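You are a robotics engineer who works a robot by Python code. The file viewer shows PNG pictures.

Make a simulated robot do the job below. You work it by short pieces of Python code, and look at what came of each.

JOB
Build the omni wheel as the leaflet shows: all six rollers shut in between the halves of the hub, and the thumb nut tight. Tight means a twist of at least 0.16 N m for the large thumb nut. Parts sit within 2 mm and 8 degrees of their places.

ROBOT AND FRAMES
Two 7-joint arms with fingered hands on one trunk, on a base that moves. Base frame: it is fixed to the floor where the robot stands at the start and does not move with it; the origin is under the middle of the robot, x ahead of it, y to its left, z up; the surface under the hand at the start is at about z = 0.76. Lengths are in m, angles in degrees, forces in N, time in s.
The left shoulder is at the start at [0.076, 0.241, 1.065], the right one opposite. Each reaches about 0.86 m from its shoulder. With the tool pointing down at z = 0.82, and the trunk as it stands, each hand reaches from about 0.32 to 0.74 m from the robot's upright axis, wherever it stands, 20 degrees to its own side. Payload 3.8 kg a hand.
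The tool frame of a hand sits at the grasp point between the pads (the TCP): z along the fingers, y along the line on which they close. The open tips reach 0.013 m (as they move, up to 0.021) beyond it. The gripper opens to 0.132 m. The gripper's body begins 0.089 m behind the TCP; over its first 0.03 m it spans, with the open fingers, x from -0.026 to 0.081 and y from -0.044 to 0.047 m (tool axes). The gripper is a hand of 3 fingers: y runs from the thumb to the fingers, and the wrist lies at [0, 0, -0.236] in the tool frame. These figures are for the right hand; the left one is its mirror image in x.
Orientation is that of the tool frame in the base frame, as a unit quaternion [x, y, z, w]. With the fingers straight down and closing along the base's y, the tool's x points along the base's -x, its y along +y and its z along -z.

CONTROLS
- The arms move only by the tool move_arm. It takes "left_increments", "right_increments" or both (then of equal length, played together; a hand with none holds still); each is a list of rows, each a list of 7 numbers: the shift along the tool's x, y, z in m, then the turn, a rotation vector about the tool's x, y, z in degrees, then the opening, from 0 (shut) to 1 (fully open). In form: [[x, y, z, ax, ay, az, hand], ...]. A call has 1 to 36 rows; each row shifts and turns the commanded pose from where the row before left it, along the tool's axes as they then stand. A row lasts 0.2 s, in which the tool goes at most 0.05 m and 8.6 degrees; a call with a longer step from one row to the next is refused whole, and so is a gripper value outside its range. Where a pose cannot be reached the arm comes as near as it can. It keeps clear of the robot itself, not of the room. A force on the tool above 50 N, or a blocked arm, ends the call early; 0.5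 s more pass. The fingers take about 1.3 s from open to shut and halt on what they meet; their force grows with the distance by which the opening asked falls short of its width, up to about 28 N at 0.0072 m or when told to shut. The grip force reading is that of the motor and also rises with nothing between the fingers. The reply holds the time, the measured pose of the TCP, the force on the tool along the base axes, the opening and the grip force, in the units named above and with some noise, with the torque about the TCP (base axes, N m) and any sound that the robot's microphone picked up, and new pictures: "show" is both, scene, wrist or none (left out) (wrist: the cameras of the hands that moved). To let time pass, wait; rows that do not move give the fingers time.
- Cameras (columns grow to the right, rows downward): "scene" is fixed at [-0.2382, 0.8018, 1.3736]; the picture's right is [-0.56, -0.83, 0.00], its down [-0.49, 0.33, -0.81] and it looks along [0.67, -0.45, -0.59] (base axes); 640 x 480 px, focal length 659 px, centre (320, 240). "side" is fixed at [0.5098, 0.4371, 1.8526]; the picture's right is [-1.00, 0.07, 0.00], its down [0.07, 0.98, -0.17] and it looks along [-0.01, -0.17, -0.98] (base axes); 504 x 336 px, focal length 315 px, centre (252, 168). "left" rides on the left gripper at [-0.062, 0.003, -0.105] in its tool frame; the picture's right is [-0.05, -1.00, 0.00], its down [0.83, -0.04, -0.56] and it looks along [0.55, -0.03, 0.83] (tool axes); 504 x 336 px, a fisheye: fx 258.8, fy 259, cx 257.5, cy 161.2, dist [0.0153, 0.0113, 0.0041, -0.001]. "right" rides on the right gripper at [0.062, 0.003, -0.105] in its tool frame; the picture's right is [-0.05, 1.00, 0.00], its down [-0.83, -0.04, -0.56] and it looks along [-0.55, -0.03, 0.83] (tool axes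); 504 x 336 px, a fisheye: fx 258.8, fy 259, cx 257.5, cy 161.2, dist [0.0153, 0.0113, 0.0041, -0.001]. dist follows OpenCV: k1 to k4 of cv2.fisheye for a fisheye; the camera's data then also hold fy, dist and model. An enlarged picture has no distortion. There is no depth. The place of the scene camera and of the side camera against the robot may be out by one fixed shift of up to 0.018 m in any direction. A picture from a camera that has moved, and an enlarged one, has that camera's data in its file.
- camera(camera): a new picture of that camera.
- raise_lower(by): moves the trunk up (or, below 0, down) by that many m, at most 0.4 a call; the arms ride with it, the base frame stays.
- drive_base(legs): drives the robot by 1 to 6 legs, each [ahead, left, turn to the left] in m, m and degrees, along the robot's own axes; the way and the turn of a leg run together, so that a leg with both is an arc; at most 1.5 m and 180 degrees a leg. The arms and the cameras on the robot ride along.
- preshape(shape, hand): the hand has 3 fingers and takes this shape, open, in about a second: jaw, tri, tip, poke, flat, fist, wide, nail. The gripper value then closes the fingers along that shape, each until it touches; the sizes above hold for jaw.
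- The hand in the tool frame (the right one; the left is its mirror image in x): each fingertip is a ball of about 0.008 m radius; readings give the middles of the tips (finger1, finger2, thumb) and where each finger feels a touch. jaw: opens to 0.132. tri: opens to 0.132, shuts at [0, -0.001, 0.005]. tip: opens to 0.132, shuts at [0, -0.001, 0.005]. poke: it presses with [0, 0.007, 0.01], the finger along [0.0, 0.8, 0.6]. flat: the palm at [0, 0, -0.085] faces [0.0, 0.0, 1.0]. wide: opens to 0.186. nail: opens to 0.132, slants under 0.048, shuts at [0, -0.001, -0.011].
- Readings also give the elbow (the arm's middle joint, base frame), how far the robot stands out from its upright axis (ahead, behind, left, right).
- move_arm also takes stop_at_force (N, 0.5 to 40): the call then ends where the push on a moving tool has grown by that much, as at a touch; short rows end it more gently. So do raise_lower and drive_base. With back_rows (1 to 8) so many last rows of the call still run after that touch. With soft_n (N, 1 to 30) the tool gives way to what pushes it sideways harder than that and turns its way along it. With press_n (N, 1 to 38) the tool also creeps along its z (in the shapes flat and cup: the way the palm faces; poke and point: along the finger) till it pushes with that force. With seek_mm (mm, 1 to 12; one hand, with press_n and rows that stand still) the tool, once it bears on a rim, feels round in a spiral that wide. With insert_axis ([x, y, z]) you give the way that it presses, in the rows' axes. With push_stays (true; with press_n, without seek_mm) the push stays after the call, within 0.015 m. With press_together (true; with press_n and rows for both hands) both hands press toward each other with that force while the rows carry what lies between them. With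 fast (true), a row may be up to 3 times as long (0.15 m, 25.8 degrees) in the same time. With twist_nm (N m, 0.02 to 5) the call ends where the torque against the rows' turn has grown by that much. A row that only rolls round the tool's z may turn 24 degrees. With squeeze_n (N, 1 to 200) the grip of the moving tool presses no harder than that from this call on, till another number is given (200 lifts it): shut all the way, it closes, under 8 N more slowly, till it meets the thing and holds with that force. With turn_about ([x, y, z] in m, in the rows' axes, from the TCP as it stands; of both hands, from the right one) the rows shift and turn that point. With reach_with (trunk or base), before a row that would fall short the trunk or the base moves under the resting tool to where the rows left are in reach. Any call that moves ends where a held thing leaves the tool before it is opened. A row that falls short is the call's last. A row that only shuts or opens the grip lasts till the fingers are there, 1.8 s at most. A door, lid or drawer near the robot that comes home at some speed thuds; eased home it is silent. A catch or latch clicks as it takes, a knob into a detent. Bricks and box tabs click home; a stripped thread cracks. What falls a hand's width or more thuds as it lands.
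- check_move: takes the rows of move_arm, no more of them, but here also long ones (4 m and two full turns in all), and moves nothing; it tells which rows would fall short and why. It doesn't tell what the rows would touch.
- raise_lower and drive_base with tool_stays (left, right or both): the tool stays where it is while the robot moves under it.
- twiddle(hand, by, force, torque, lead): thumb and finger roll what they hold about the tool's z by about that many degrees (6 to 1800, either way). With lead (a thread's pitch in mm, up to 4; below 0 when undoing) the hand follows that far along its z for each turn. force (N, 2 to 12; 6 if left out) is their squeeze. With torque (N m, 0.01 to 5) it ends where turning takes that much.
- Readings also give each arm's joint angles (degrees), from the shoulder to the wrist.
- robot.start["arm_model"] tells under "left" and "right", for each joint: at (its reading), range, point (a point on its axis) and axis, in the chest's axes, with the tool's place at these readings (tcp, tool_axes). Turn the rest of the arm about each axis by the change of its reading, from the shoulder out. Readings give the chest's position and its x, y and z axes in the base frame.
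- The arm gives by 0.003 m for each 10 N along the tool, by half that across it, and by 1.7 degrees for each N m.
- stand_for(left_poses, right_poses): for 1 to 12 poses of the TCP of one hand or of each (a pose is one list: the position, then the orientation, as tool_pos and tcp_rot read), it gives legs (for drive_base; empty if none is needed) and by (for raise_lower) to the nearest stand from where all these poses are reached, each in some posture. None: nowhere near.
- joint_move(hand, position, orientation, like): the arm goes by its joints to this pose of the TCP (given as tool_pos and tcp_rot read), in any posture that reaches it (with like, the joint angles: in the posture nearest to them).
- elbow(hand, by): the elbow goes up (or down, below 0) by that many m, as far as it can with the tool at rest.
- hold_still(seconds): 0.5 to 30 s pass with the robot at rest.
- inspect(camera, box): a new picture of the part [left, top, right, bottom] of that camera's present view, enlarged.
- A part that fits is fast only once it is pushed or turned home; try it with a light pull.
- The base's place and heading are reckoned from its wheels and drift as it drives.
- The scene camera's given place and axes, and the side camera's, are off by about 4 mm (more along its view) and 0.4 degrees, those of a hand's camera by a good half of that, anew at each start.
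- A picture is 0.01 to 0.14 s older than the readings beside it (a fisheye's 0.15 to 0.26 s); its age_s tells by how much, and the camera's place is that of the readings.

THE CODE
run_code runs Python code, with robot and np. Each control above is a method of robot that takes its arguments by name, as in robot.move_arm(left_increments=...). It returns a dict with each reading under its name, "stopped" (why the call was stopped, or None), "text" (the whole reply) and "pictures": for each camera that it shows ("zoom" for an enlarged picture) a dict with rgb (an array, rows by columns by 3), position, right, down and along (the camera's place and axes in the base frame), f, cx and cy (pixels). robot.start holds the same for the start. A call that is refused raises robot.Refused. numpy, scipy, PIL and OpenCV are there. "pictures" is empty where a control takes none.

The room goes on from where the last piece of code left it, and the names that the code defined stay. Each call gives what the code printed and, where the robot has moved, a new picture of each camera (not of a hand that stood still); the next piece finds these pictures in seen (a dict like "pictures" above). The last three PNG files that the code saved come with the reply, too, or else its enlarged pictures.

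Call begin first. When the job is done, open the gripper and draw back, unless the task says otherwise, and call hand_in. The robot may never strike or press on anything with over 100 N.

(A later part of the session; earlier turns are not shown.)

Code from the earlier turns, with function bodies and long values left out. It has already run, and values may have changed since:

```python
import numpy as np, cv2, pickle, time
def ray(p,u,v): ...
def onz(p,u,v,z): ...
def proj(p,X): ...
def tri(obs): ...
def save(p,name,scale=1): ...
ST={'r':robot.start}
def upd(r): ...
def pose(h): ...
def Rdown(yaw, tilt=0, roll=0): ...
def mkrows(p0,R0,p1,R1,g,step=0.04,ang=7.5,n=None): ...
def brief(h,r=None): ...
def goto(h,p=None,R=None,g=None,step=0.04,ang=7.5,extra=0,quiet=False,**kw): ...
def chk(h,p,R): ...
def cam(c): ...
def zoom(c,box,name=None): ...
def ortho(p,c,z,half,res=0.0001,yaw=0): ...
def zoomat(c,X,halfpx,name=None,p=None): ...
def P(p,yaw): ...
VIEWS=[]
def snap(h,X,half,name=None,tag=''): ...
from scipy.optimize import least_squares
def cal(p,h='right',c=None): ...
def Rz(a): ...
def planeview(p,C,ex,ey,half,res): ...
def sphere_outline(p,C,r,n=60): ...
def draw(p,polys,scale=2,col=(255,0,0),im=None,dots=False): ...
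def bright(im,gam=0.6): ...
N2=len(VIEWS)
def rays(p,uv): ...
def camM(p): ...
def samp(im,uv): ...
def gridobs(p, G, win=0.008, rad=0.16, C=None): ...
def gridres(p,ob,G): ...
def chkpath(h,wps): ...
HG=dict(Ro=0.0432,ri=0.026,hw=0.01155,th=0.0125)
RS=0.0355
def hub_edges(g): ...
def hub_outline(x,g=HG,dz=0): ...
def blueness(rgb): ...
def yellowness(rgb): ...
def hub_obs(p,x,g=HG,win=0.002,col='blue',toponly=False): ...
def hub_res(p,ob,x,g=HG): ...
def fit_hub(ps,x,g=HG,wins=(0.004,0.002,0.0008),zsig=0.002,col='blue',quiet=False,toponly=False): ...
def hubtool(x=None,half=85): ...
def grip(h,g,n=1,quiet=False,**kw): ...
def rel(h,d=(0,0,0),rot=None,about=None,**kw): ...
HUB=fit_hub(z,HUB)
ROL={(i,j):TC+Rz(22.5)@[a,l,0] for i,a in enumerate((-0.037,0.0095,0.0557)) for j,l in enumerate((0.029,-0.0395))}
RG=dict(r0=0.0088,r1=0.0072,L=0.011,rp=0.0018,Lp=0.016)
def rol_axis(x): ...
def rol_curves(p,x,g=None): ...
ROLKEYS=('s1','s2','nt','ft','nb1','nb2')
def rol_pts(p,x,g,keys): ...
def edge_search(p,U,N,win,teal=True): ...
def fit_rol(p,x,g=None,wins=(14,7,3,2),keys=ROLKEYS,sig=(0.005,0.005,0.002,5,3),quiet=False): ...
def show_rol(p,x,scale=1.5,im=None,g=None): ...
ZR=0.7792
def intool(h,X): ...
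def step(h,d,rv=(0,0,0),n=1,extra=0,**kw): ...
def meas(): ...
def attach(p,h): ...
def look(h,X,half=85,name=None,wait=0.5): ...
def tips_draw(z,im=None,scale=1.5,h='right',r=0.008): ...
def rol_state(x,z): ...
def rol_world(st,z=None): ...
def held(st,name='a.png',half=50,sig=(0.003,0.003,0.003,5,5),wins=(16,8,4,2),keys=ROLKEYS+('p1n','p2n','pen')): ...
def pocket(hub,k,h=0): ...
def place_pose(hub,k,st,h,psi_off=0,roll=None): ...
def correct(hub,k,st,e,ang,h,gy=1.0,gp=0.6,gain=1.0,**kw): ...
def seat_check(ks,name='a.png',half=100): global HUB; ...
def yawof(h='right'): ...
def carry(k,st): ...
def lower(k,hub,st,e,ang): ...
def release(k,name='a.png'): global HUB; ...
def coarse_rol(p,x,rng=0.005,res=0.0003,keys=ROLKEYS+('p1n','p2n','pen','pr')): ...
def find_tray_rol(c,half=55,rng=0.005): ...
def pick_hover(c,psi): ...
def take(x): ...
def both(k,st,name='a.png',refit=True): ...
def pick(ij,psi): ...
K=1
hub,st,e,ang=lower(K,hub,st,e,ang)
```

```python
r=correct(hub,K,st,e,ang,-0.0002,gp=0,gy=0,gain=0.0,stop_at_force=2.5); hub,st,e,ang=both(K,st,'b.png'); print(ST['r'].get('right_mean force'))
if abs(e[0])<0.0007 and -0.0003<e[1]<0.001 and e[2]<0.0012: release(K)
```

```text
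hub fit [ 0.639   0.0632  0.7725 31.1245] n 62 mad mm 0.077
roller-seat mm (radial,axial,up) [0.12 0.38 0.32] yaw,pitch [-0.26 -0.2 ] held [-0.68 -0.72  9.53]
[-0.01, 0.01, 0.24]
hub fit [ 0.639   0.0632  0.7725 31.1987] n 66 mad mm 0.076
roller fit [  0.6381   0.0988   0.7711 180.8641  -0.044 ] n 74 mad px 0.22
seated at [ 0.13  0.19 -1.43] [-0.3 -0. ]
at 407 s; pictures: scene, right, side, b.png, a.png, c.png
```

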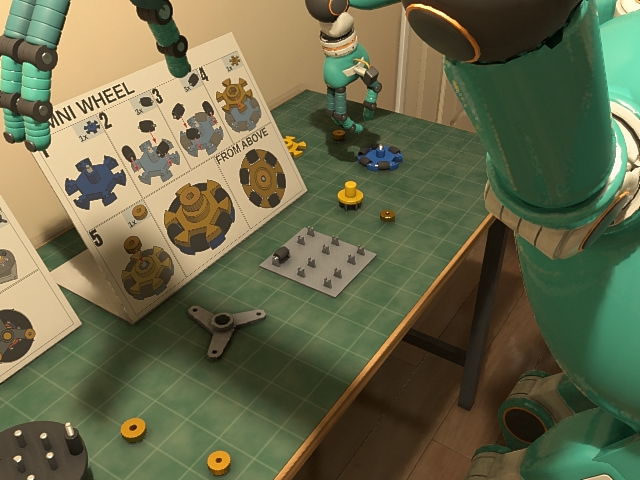

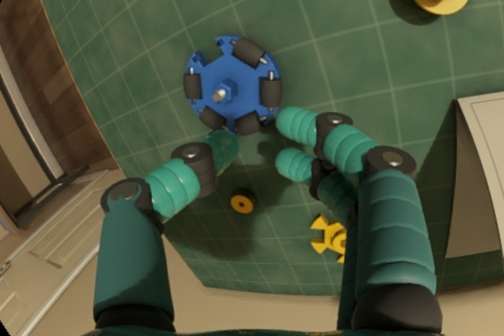

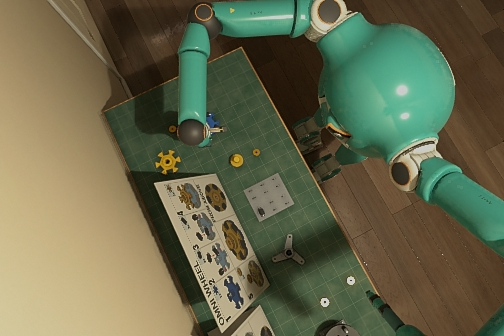

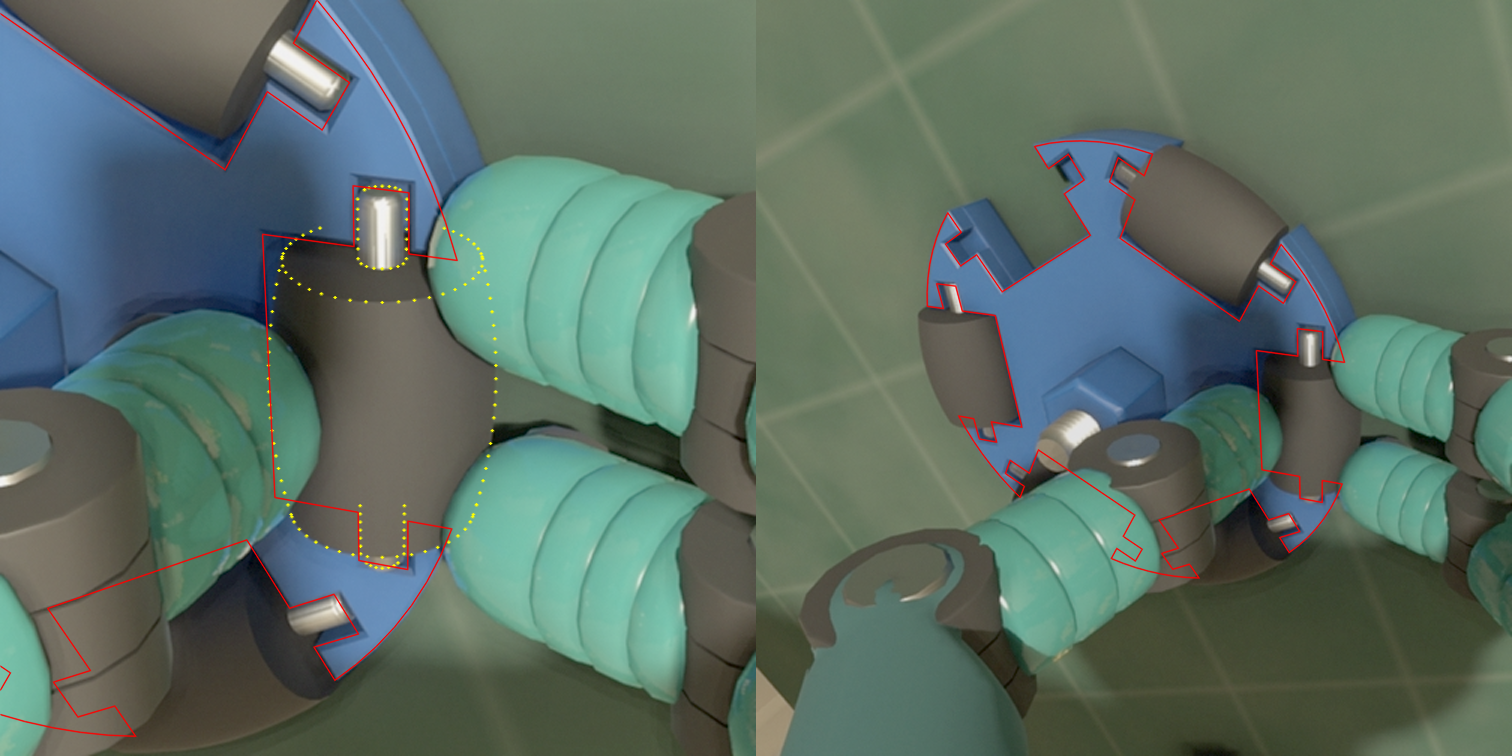

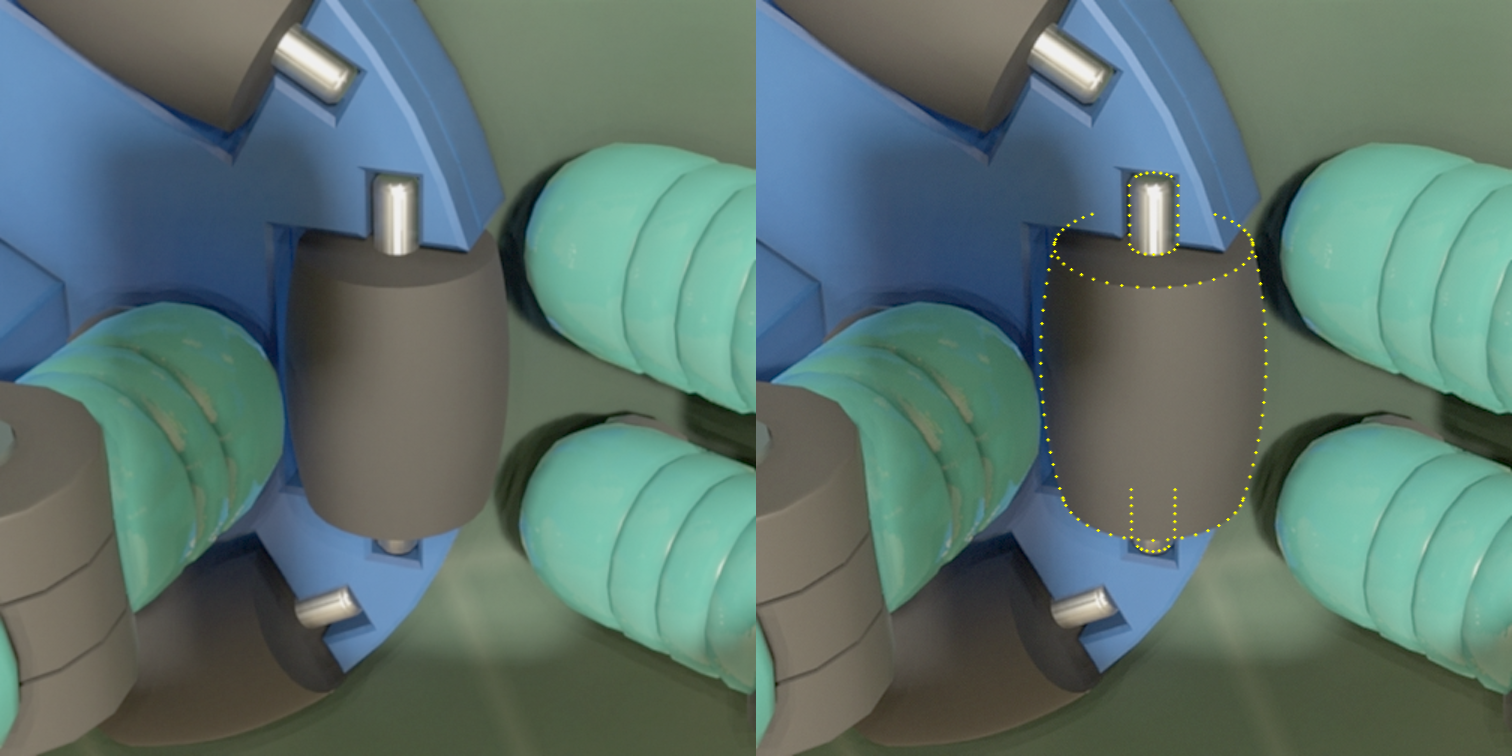

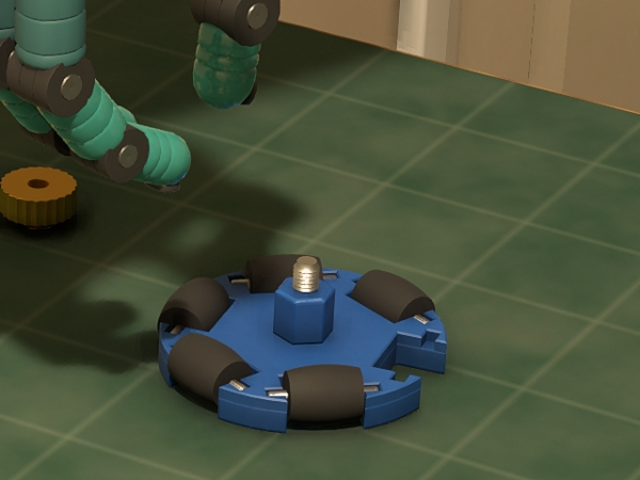

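```python
st=pick((2,0),112.67)
K=3
hub,st,e,ang=carry(K,st); print(ST['r']['right_joint angles'])
```

```text
score 1.99 next 1.29 [  0.4675   0.3894   0.7782 112.5493  -0.0101]
  score 2.15 next 1.25 [  0.4689   0.3908   0.779  112.5947   0.0102]
err mm [-0.36  0.39 -0.56]
right pos [0.468  0.3898 0.8061] yaw 112.3 z [ 0. -0. -1.] F [-0.7, 0.0, -0.1] M [-0.01, 0.01, 0.02] w 0.0101 gf 4.9 stop None
[[0.0087, 0.0079, 0.0064], [-0.0104, 0.0065, 0.0064], [-0.0006, -0.0088, 0.0068]]
roller fit [  0.4681   0.3907   0.798  112.3283   0.659 ] n 63 mad px 0.22
held [-0.8  -0.31  7.87] [-0.9999  0.001  -0.0115]
hub fit [ 0.6402  0.0603  0.7714 31.3641] n 32 mad mm 0.063
roller-seat mm (radial,axial,up) [-1.75 -3.62 28.75] yaw,pitch [-0.86  2.08] held [-0.75 -0.13  8.73]
[92.8, 82.4, -73.4, 132.5, 67.8, -71.7, -111.5]
at 425 s; pictures: scene, right, side, b.png, a.png
```

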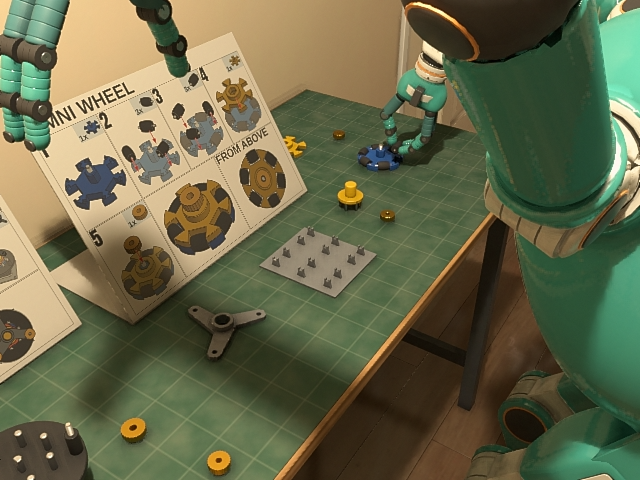

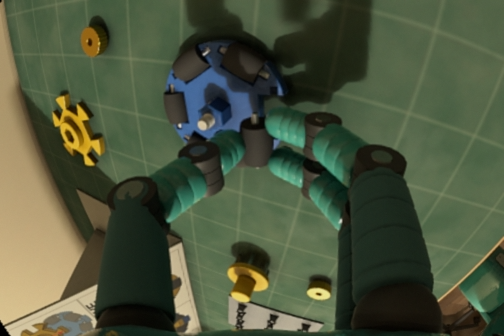

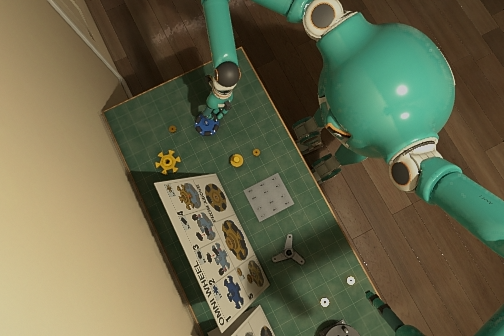

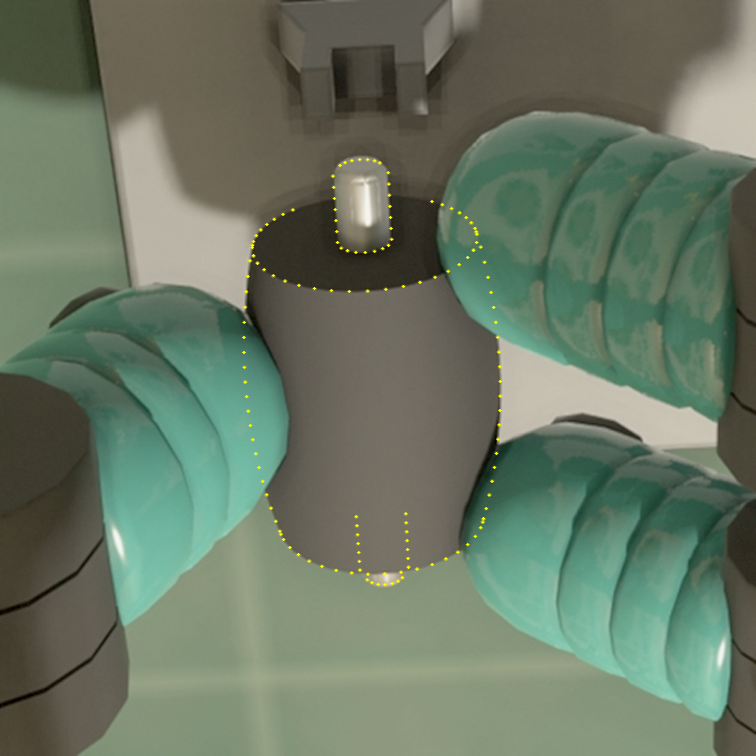

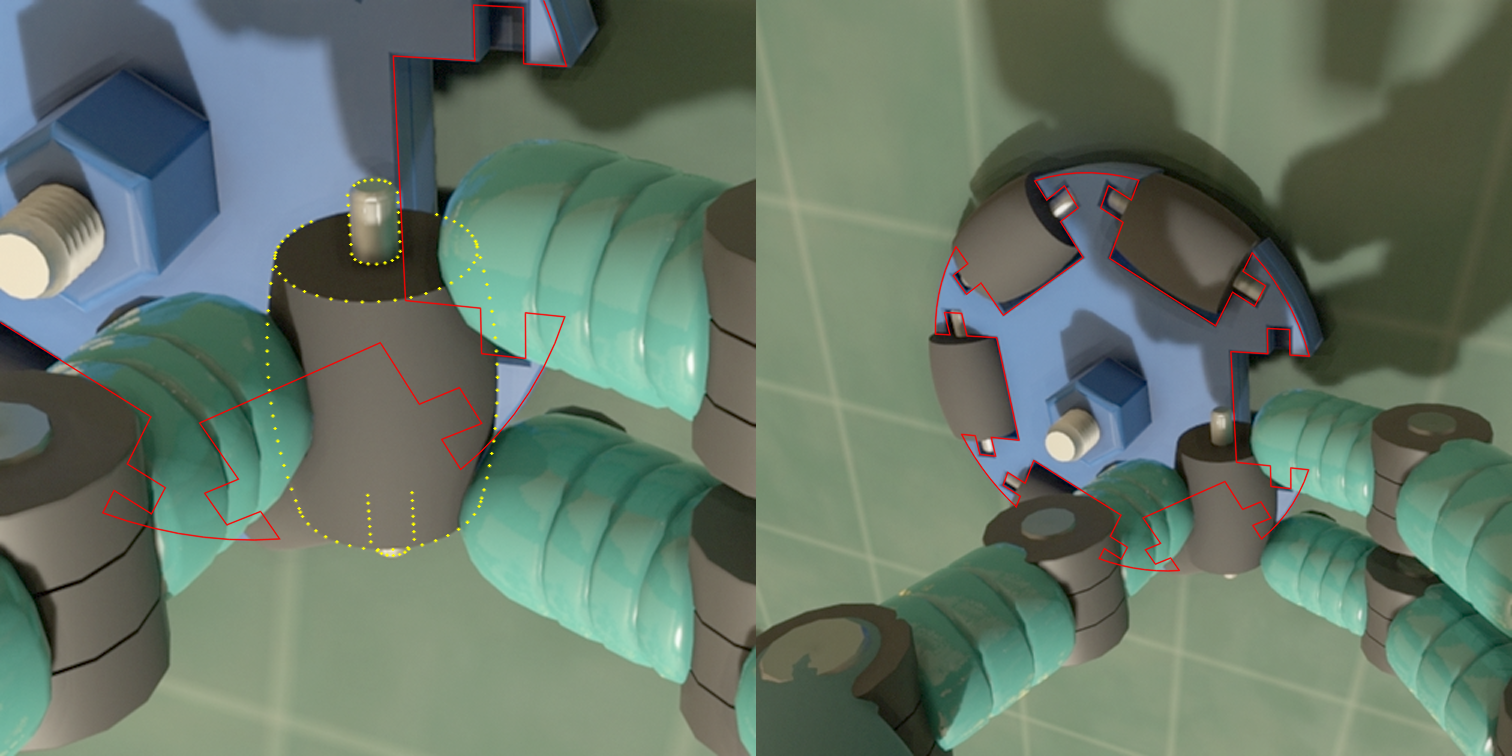

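```python
HUB[:2]=(HUB[:2]+hub[:2])/2
hub,st,e,ang=lower(K,hub,st,e,ang)
```

```text
hub fit [ 0.6398  0.0607  0.7733 30.9446] n 24 mad mm 0.022
roller-seat mm (radial,axial,up) [ 0.41  0.54 13.2 ] yaw,pitch [-0.38  0.23] held [-0.94 -0.15  8.63]
hub fit [ 0.6398  0.0599  0.7738 27.4287] n 24 mad mm 0.036
roller-seat mm (radial,axial,up) [0.21 2.94 9.64] yaw,pitch [3.08 0.5 ] held [-0.64 -0.11  8.19]
Traceback (most recent call last):
  File "code61", line 3, in <module>
    hub,st,e,ang=lower(K,hub,st,e,ang)
                 ~~~~~^^^^^^^^^^^^^^^^
  File "code47", line 18, in lower
    r=correct(hub,k,st,e,ang,0.0085,gp=0.4 if it==0 else 0,gy=1 if abs(ang[0])>0.7 else 0,gain=0.8); hub,st,e,ang=both(k,st,None)
                                                                                                                  ~~~~^^^^^^^^^^^
  File "code52", line 7, in both
    assert np.abs(hub[:3]-HUB[:3]).max()<0.0035 and abs(hub[3]-HUB[3])<2, 'hub fit far'
           ^^^^^^^^^^^^^^^^^^^^^^^^^^^^^^^^^^^^^^^^^^^^^^^^^^^^^^^^^^^^^
AssertionError: hub fit far
at 428 s; pictures: scene, right, side, a.png
```

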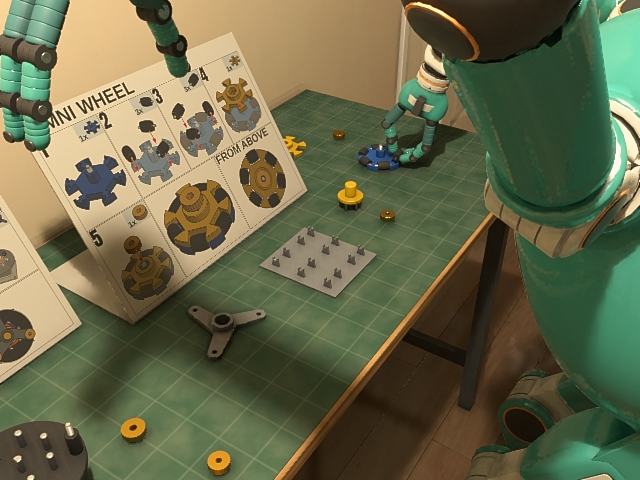

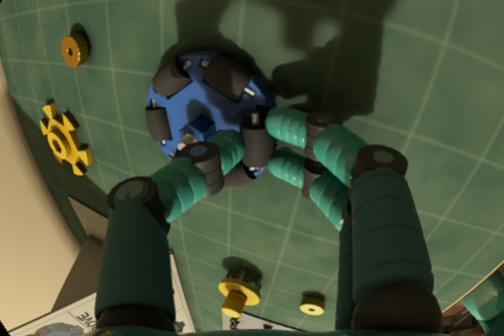

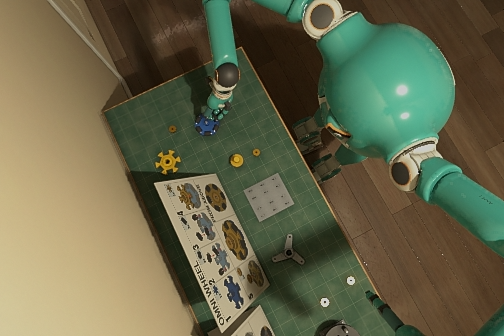

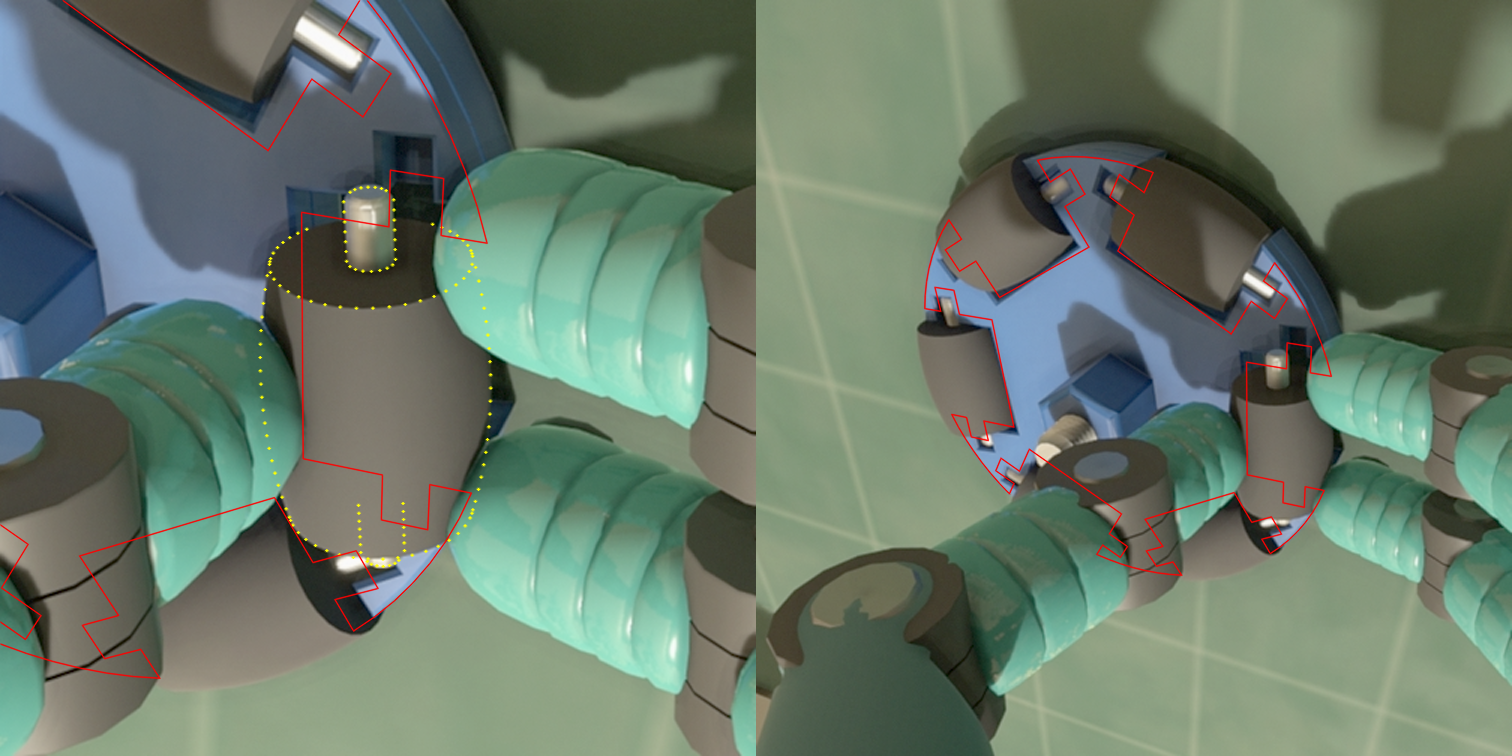

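```python
lib10=r'''
def hub_inner(x):
    ri,hw=HG['ri'],HG['hw']; P=[];T=[]; c=0.00012
    for k in range(6):
        p=[];t=[]
        for f in (-0.9,-0.8,-0.7,-0.6,-0.3,0,0.3,0.6,0.7,0.8,0.9): p.append([ri-c,f*hw,0]); t.append([0,1,0])
        for sg in (-1,1):
            for r in (0.0272,0.028,0.029,0.030,0.031,0.032,0.039,0.040): p.append([r,sg*(hw+c),0]); t.append([1,0,0])
            for r in (-0.001,0,0.001): p.append([RS+r,sg*0.0171,0]); t.append([1,0,0])
            for s in (0.013,0.0145,0.016):
                for q in (-1,1): p.append([RS+q*0.00235,sg*s,0]); t.append([0,1,0])
        R=Rz(60*k+x[3]); P.append(np.array(p)@R.T+x[:3]); T.append(np.array(t)@R.T)
    return np.vstack(P),np.vstack(T)
def visible(p,X,rols,hub):
    o=p['position']; d=o-X; d/=np.linalg.norm(d,axis=1)[:,None]
    Q=X[:,None]+d[:,None]*np.arange(0.0002,0.045,0.0005)[None,:,None]; vis=np.ones(len(X),bool)
    for x in rols:
        a=rol_axis(x); q=Q-x[:3]; s=q@a; r=np.linalg.norm(q-s[...,None]*a,axis=-1)
        vis&=~(((abs(s)<0.0111)&(r<RG['r0']+0.0001-(RG['r0']-RG['r1'])*(s/0.011)**2))|((abs(s)<0.0162)&(r<0.002))).any(1)
    q=Q-hub[:3]; vis&=~((np.hypot(q[...,0],q[...,1])<0.0095)&(q[...,2]<0.025)).any(1)
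    if 'tp' in p:
        Q2=X[:,None]+d[:,None]*np.arange(0.0,0.09,0.002)[None,:,None]; Qt=p['tR'].inv().apply((Q2-p['tp']).reshape(-1,3)).reshape(Q2.shape)
        tips=np.array(ST['r']['right_fingertips'])
        for t,ch in zip(tips,([[0,0.0167,-0.0144],[0,0.029,-0.047]],)*2+([[0,-0.0102,-0.0182],[0,-0.030,-0.046]],)):
            pts=[t,t+ch[0],t+ch[1]]
            for a,b,rad in ((pts[0],pts[1],0.0095),(pts[1],pts[2],0.0135)):
                u=np.clip((Qt-a)@(b-a)/((b-a)@(b-a)),0,1); vis&=~(np.linalg.norm(Qt-a-u[...,None]*(b-a),axis=-1)<rad).any(1)
    return vis
def fit_hub2(p,x,seated=(),extra=(),zsig=0.003):
    x=np.array(x,float); z0=x[2]; y0=x[3]
    def rols(x): return [np.r_[pocket(x,k,-0.0016)[0],x[3]+60*k+90,0] for k in seated]+list(extra)
    # position from the outline with the angle held
    for win in (0.004,0.002):
        ob=hub_obs(p,x,HG,win)
        x=least_squares(lambda y:np.r_[hub_res(p,ob,y)*1e4,(y[2]-z0)/0.001*2,(y[3]-y0)/0.03],x,loss='soft_l1',x_scale=[1e-3,1e-3,1e-3,1]).x
    sc=p['f']/np.linalg.norm(x[:3]-p['position'])
    for win in (0.0012,0.0007,0.0005):
        ob=hub_obs(p,x,HG,0.0008); X,T=hub_inner(x); vis=visible(p,X,rols(x),x)
        U=proj(p,X); t=proj(p,X+T*1e-4)-U; t/=np.linalg.norm(t,axis=1)[:,None]; N=np.c_[-t[:,1],t[:,0]]
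        E,ok=edge_search(p,U,N,max(2.0,win*sc)); ok&=vis&(U.min(1)>8)&(U.max(1)<496)
        def res(y):
            e=((proj(p,hub_inner(y)[0])-E)*N).sum(1)[ok]/sc/0.00015
            return np.r_[hub_res(p,ob,y)*1e4,e,(y[2]-z0)/zsig]
        s=least_squares(res,x,loss='cauchy',f_scale=1.5,x_scale=[1e-3,1e-3,1e-3,1]); x=s.x
    print('hub fit2',x,'n',len(ob),ok.sum(),'mad %.2f'%np.median(abs(s.fun)))
    return x
'''
open('lib10.py','w').write(lib10); exec(lib10)
SEATED=[0,1,2,4,5]
def both(k,st,name='a.png'):
    name=name or 'a.png'
    upd(robot.hold_still(seconds=0.5))
    x0=rol_world(st); z=look('right',x0[:3],55,wait=0)
    x=fit_rol(z,x0,sig=(0.001,0.001,0.001,2,2),wins=(10,5,3,2),keys=ROLKEYS+('p1n','p2n','pen'),quiet=True)
    zh=look('right',HUB[:3]*0.8+0.2*pocket(HUB,k)[0],90,wait=0); hub=fit_hub2(zh,HUB,SEATED,[x])
    st2=rol_state(x,z); c,th=pocket(hub,k)
    e=Rz(th).T@(x[:3]-c); a=Rz(th).T@rol_axis(x); a*=np.sign(a[1]); ang=np.degrees([-a[0],a[2]])
    print('roller-seat mm (radial,axial,up)',np.round(e*1000,2),'yaw,pitch',np.round(ang,2),'held',np.round(st2[0]*1000,2))
    im=show_rol(z,x); im=draw(z,[hub_outline(hub)],1.5,(255,0,0),im)
    im2=draw(dict(zh,rgb=bright(zh['rgb'])),[hub_outline(hub)],756/zh['rgb'].shape[0])
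    save(np.hstack([cv2.resize(im,(756,756)),im2[:756]]),name)
    assert np.abs(hub[:3]-HUB[:3]).max()<0.0035 and abs(hub[3]-HUB[3])<2, 'hub fit far'
    assert np.abs(st2[0]-st[0]).max()<0.0018, 'roller fit far'
    return hub,st2,e,ang
hub,st,e,ang=both(K,st)
```

```text
hub fit2 [ 0.6399  0.0597  0.7738 31.3757] n 36 120 mad 0.70
roller-seat mm (radial,axial,up) [0.58 0.21 9.58] yaw,pitch [-0.96  0.16] held [-0.77  0.28  8.29]
at 429 s; pictures: scene, side, a.png
```

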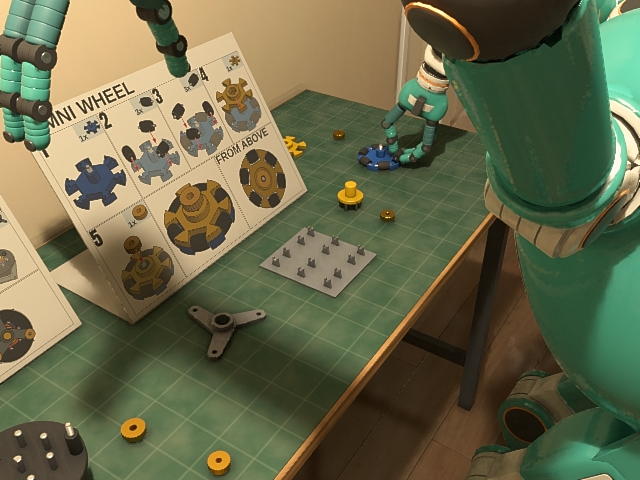

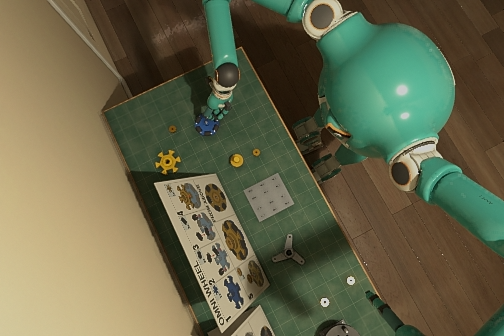

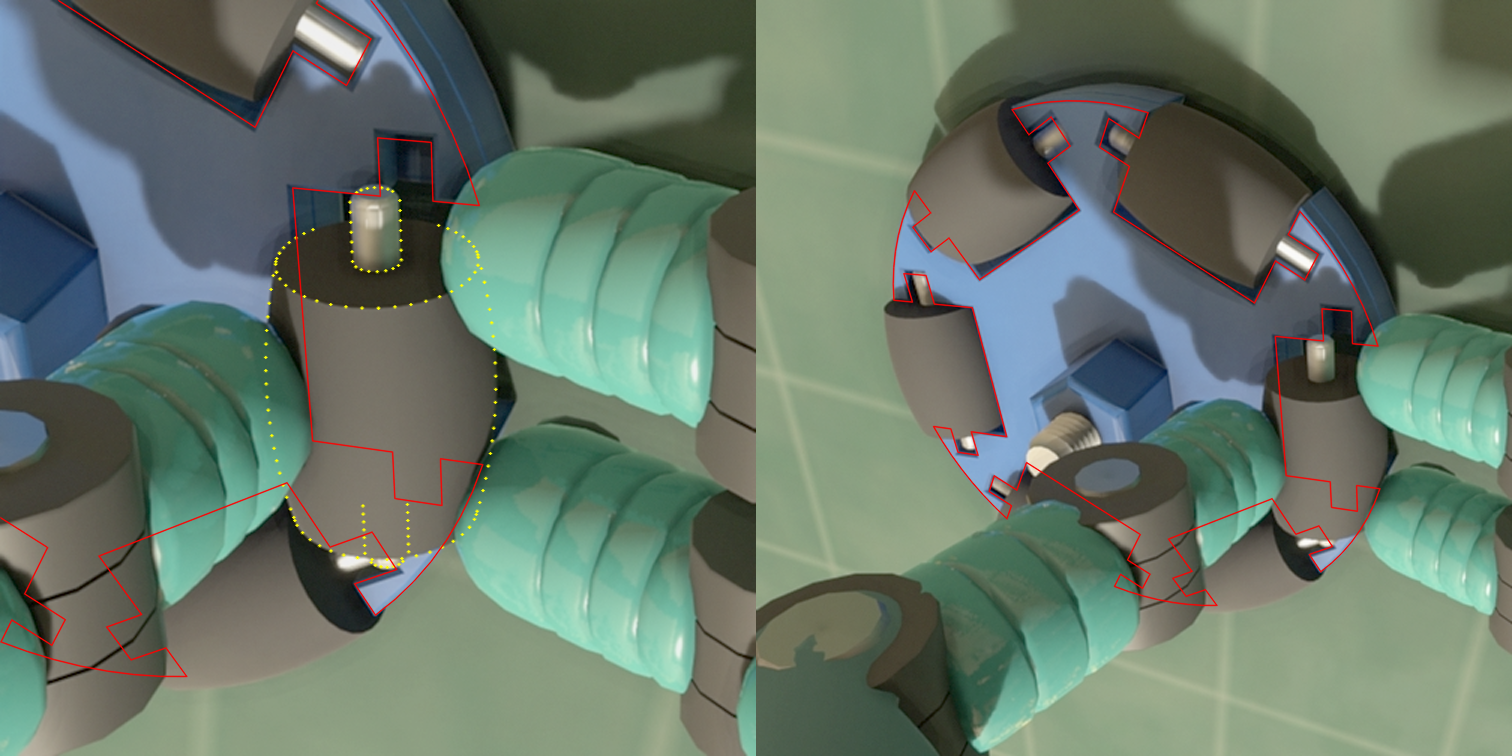

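```python
HUB[:2]=hub[:2]; HUB[3]=hub[3]
for it in range(4):
    r=correct(hub,K,st,e,ang,0.008,gp=0,gy=1 if abs(ang[0])>0.7 else 0,gain=0.7); hub,st,e,ang=both(K,st)
    if abs(e[0])<0.0009 and -0.0003<e[1]<0.0007 and abs(ang[0])<1.2: break
for it in range(3):
    r=correct(hub,K,st,e-[0,0.0002,0],ang,0.004,gp=0,gy=0,gain=0.75,stop_at_force=2.5); hub,st,e,ang=both(K,st)
    if r['stopped'] or (abs(e[0])<0.0006 and -0.0003<e[1]<0.0008): break
if not r['stopped']:
    r=correct(hub,K,st,e-[0,0.0002,0],ang,-0.0002,gp=0,gy=0,gain=0.6,stop_at_force=2.5); hub,st,e,ang=both(K,st); print(ST['r'].get('right_mean force'))
zoomat('scene',HUB[:3]+[0,0,0.01],50,'b.png');
```

```text
hub fit2 [ 0.6392  0.0597  0.7721 31.3654] n 27 121 mad 0.84
roller-seat mm (radial,axial,up) [-0.11 -0.49  7.74] yaw,pitch [ 0.49 -0.13] held [-0.79  0.27  8.33]
hub fit2 [ 0.6392  0.0598  0.7721 31.4011] n 30 121 mad 0.79
roller-seat mm (radial,axial,up) [ 0.02 -0.39  7.75] yaw,pitch [ 0.52 -0.07] held [-0.71  0.3   8.2 ]
hub fit2 [ 0.6383  0.0611  0.7721 31.3843] n 31 119 mad 0.87
roller-seat mm (radial,axial,up) [-0.33  0.67  7.86] yaw,pitch [0.51 0.2 ] held [-0.58  0.33  8.06]
hub fit2 [ 0.6393  0.0604  0.7726 31.2339] n 27 130 mad 0.94
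roller-seat mm (radial,axial,up) [0.39 0.5  4.18] yaw,pitch [0.32 0.59] held [-0.2   0.38  7.56]
hub fit2 [ 0.6395  0.0608  0.7727 31.1464] n 33 133 mad 0.92
roller-seat mm (radial,axial,up) [-0.03  0.02 -0.04] yaw,pitch [0.15 0.36] held [-0.7   0.46  8.33]
[-0.26, -0.36, -0.25]
at 434 s; pictures: scene, right, side, a.png, b.png
```

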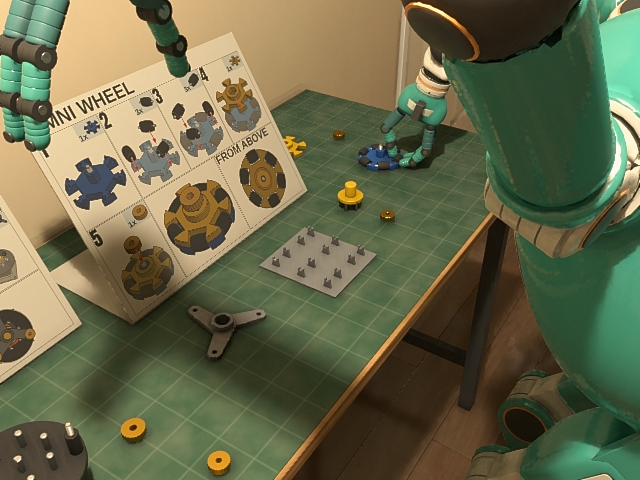

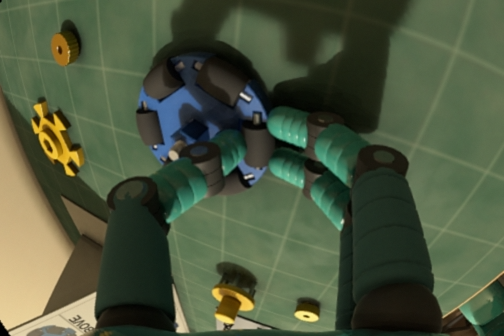

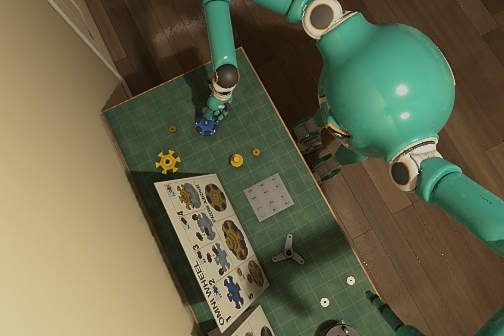

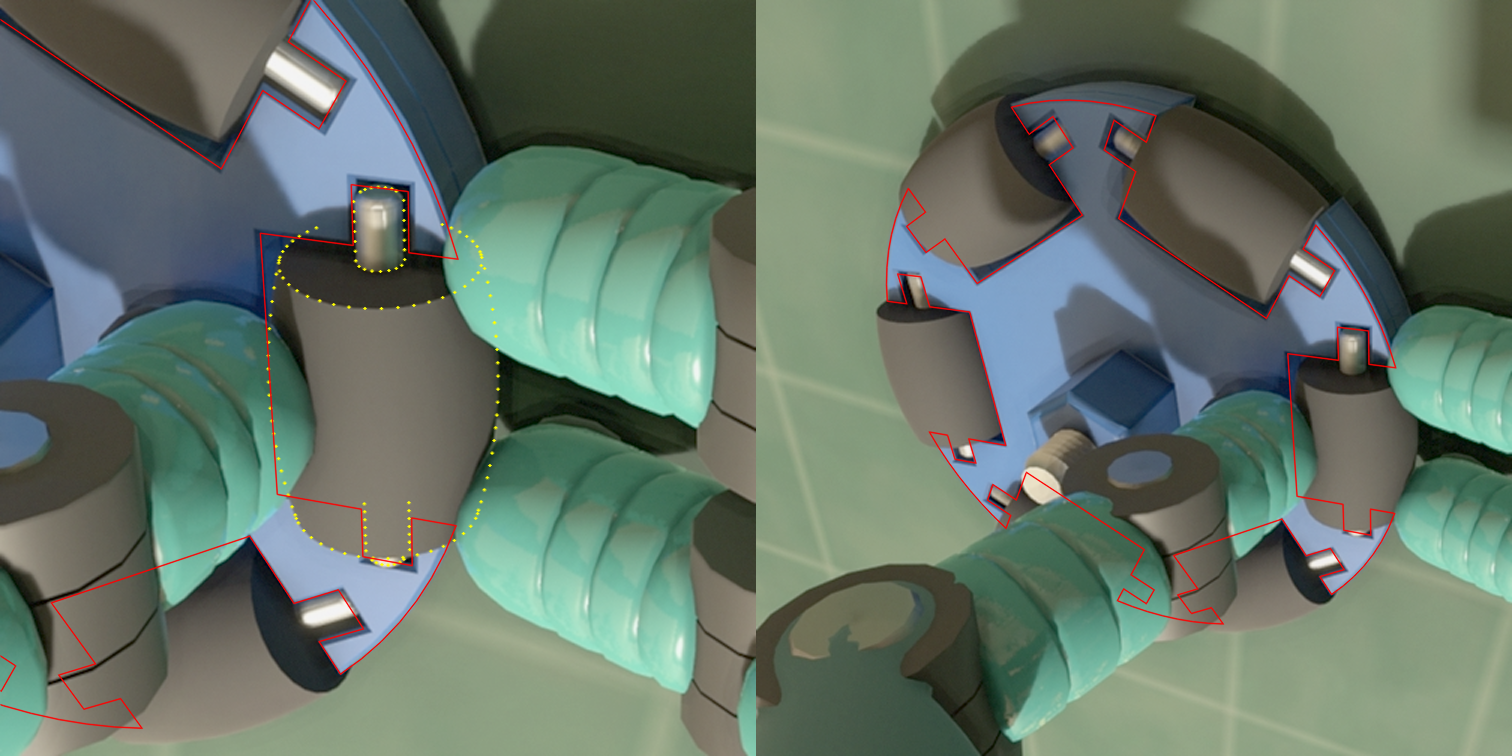

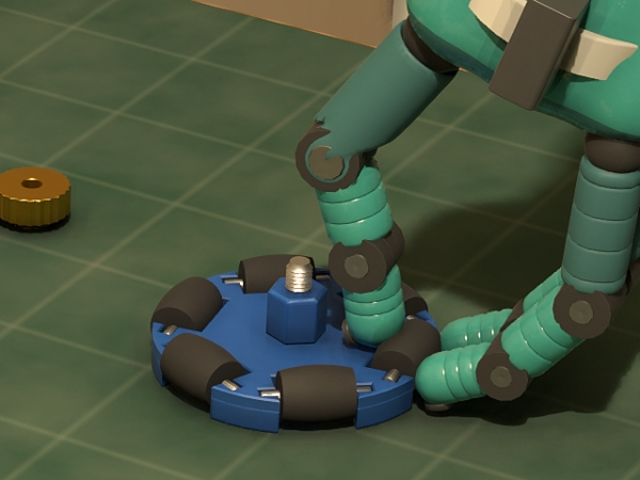

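```python
HUB[:2]=hub[:2]; HUB[3]=hub[3]
grip('right',0.135,2,quiet=True); upd(robot.hold_still(seconds=0.5))
step('right',[0,0,-0.012],n=3); step('right',[0,0,-0.03],n=3); rel('right',[0,0,0.03],quiet=True)
SEATED=list(range(6))
goto('right',np.r_[HUB[:2],0.85],Rdown(60),g=0.7,quiet=True)
goto('right',np.r_[HUB[:2],0.825],Rdown(22,-20),quiet=True)
z=look('right',HUB[:3],78); hub=fit_hub2(z,HUB,SEATED); HUB[:2]=hub[:2]; HUB[3]=hub[3]
goto('right',np.r_[HUB[:2],0.825],Rdown(22,25),quiet=True)
z2=look('right',HUB[:3],78)
save(bright(z['rgb']),'a.png',2); save(bright(z2['rgb']),'b.png',2)
zoomat('scene',HUB[:3]+[0,0,0.01],50,'c.png');
```

```text
hub fit2 [ 0.6399  0.0611  0.7727 30.9304] n 57 186 mad 0.85
at 445 s; pictures: scene, right, side, a.png, b.png, c.png
```

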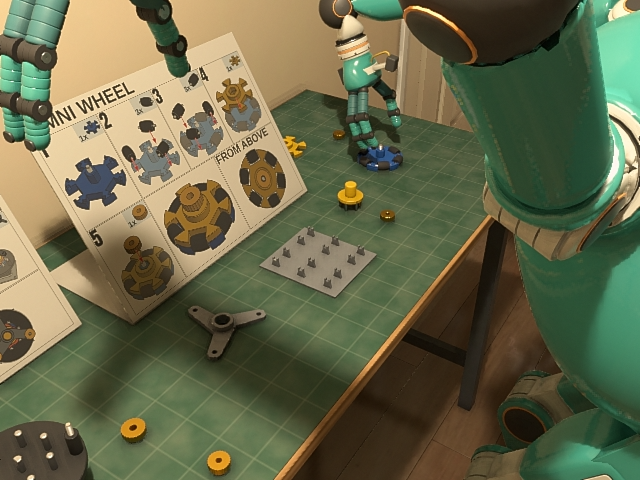

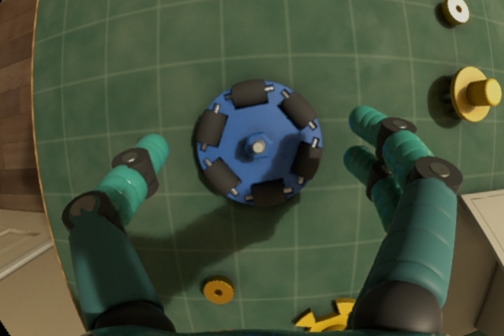

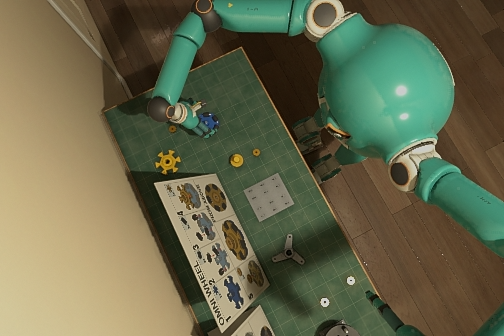

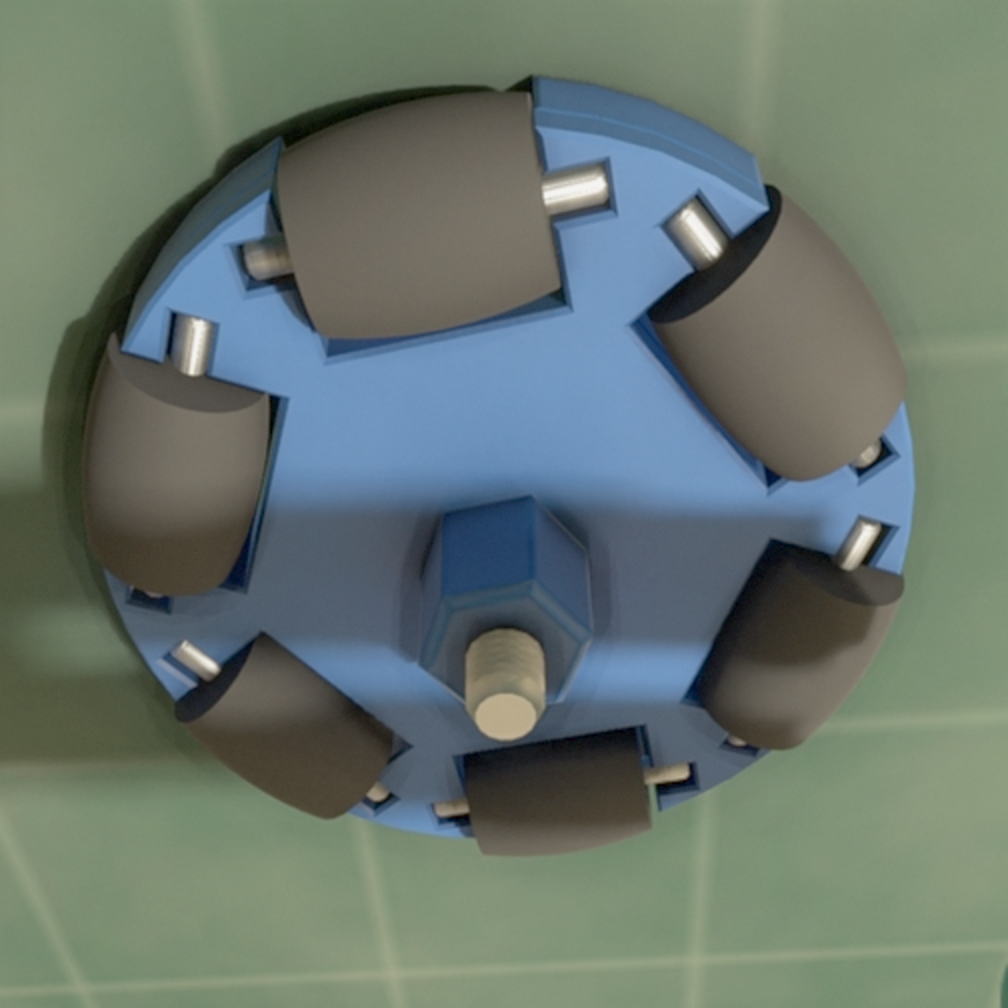

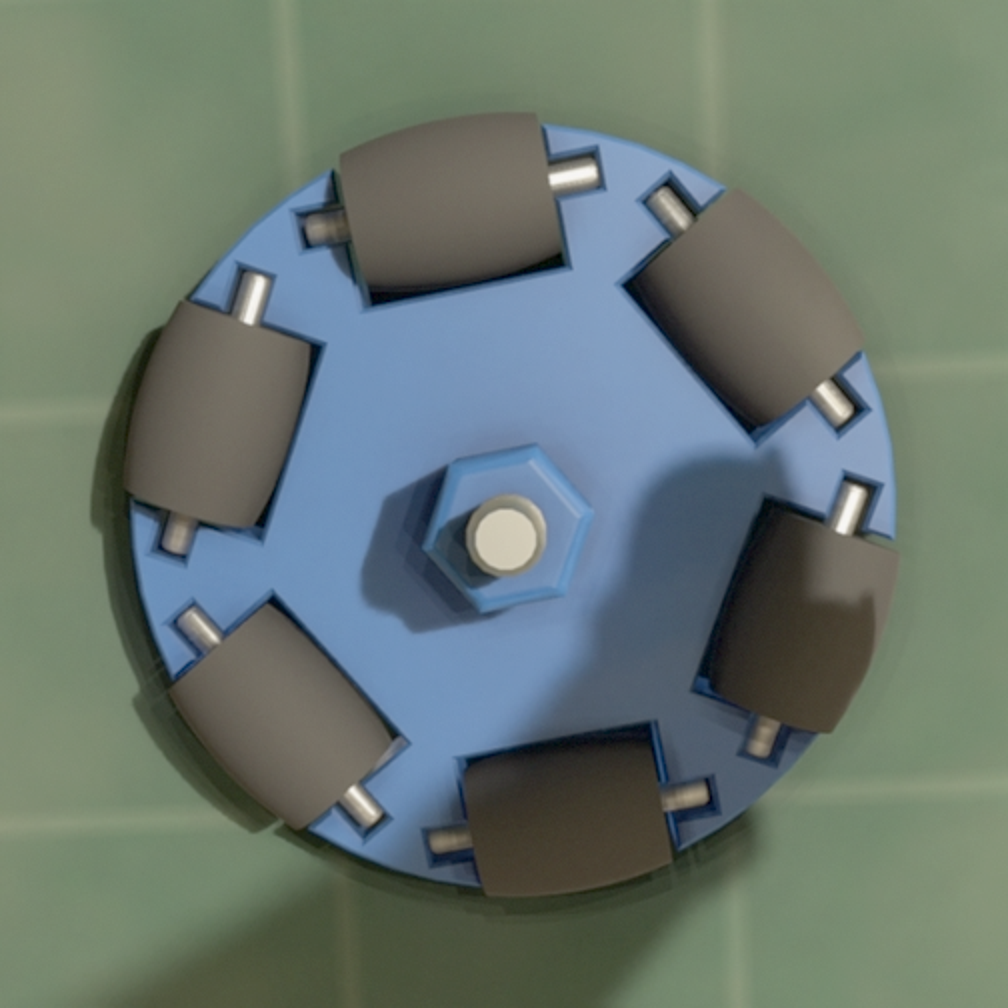

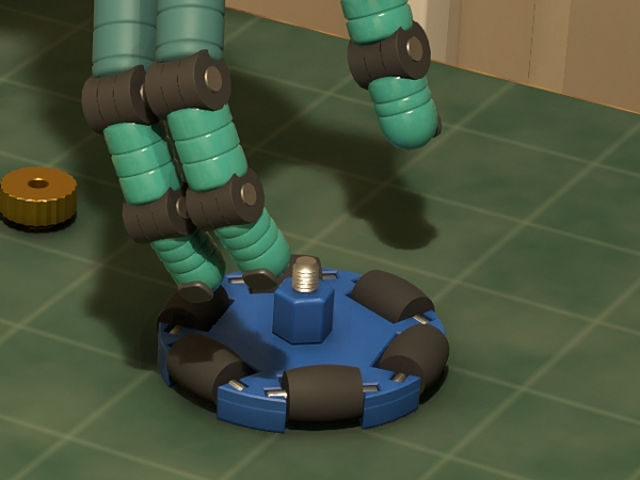

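```python
Yc=tri([(cal(VIEWS[N2]['full']),307,227),(cal(VIEWS[1]['full']),826-504,268),(cal(VIEWS[5]['full']),1048-1008,469-336)]); print(Yc)
Y=Yc[0].copy()
goto('right',np.r_[HUB[:2],0.86],Rdown(22),g=0.55,quiet=True)
YV=[]
for yaw in (22,-35,70):
    t=chk('right',[Y[0],Y[1],0.83],Rdown(yaw)); print(t.split('\n')[0])
    if 'every' not in t: continue
    if yaw==22: goto('right',[Y[0],Y[1],0.86],Rdown(yaw),quiet=True,stop_at_force=None) if False else goto('right',[Y[0],Y[1],0.86],Rdown(yaw),quiet=True,step=0.025)
    r=goto('right',[Y[0],Y[1],0.83],Rdown(yaw),step=0.015); print(r['right_joint angles'])
    YV.append(look('right',[Y[0],Y[1],0.775],80))
save(np.hstack([bright(v['rgb'],0.8) for v in YV]),'a.png')
```

```text
(array([0.7995, 0.2033, 0.7603]), [0.001138388413251078, 0.0012076811870206238, 0.0017060769834242305])
every row is in reach
right pos [0.7998 0.2049 0.8294] yaw 21.8 z [ 0.0035  0.0027 -1.    ] F [-0.1, 0.0, -0.4] M [0.0, 0.01, 0.01] w 0.0732 gf 0.2 stop None
[112.2, 29.0, -71.9, 27.0, 87.3, -88.9, -67.2]
every row is in reach
right pos [0.798  0.2032 0.8286] yaw -34.6 z [-0.0038  0.0012 -1.    ] F [1.4, -0.3, -1.2] M [-0.01, 0.01, 0.03] w 0.0732 gf 0.1 stop None
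[112.2, 28.8, -72.8, 26.7, 88.1, -88.8, -10.8]
every row is in reach
right pos [0.801  0.2043 0.8311] yaw 70.0 z [-0.0039  0.0021 -1.    ] F [0.4, -1.4, -0.2] M [-0.01, 0.01, 0.01] w 0.0732 gf 0.0 stop None
[113.5, 28.3, -75.6, 24.8, 91.0, -88.4, -116.7]
at 456 s; pictures: scene, right, side, a.png
```

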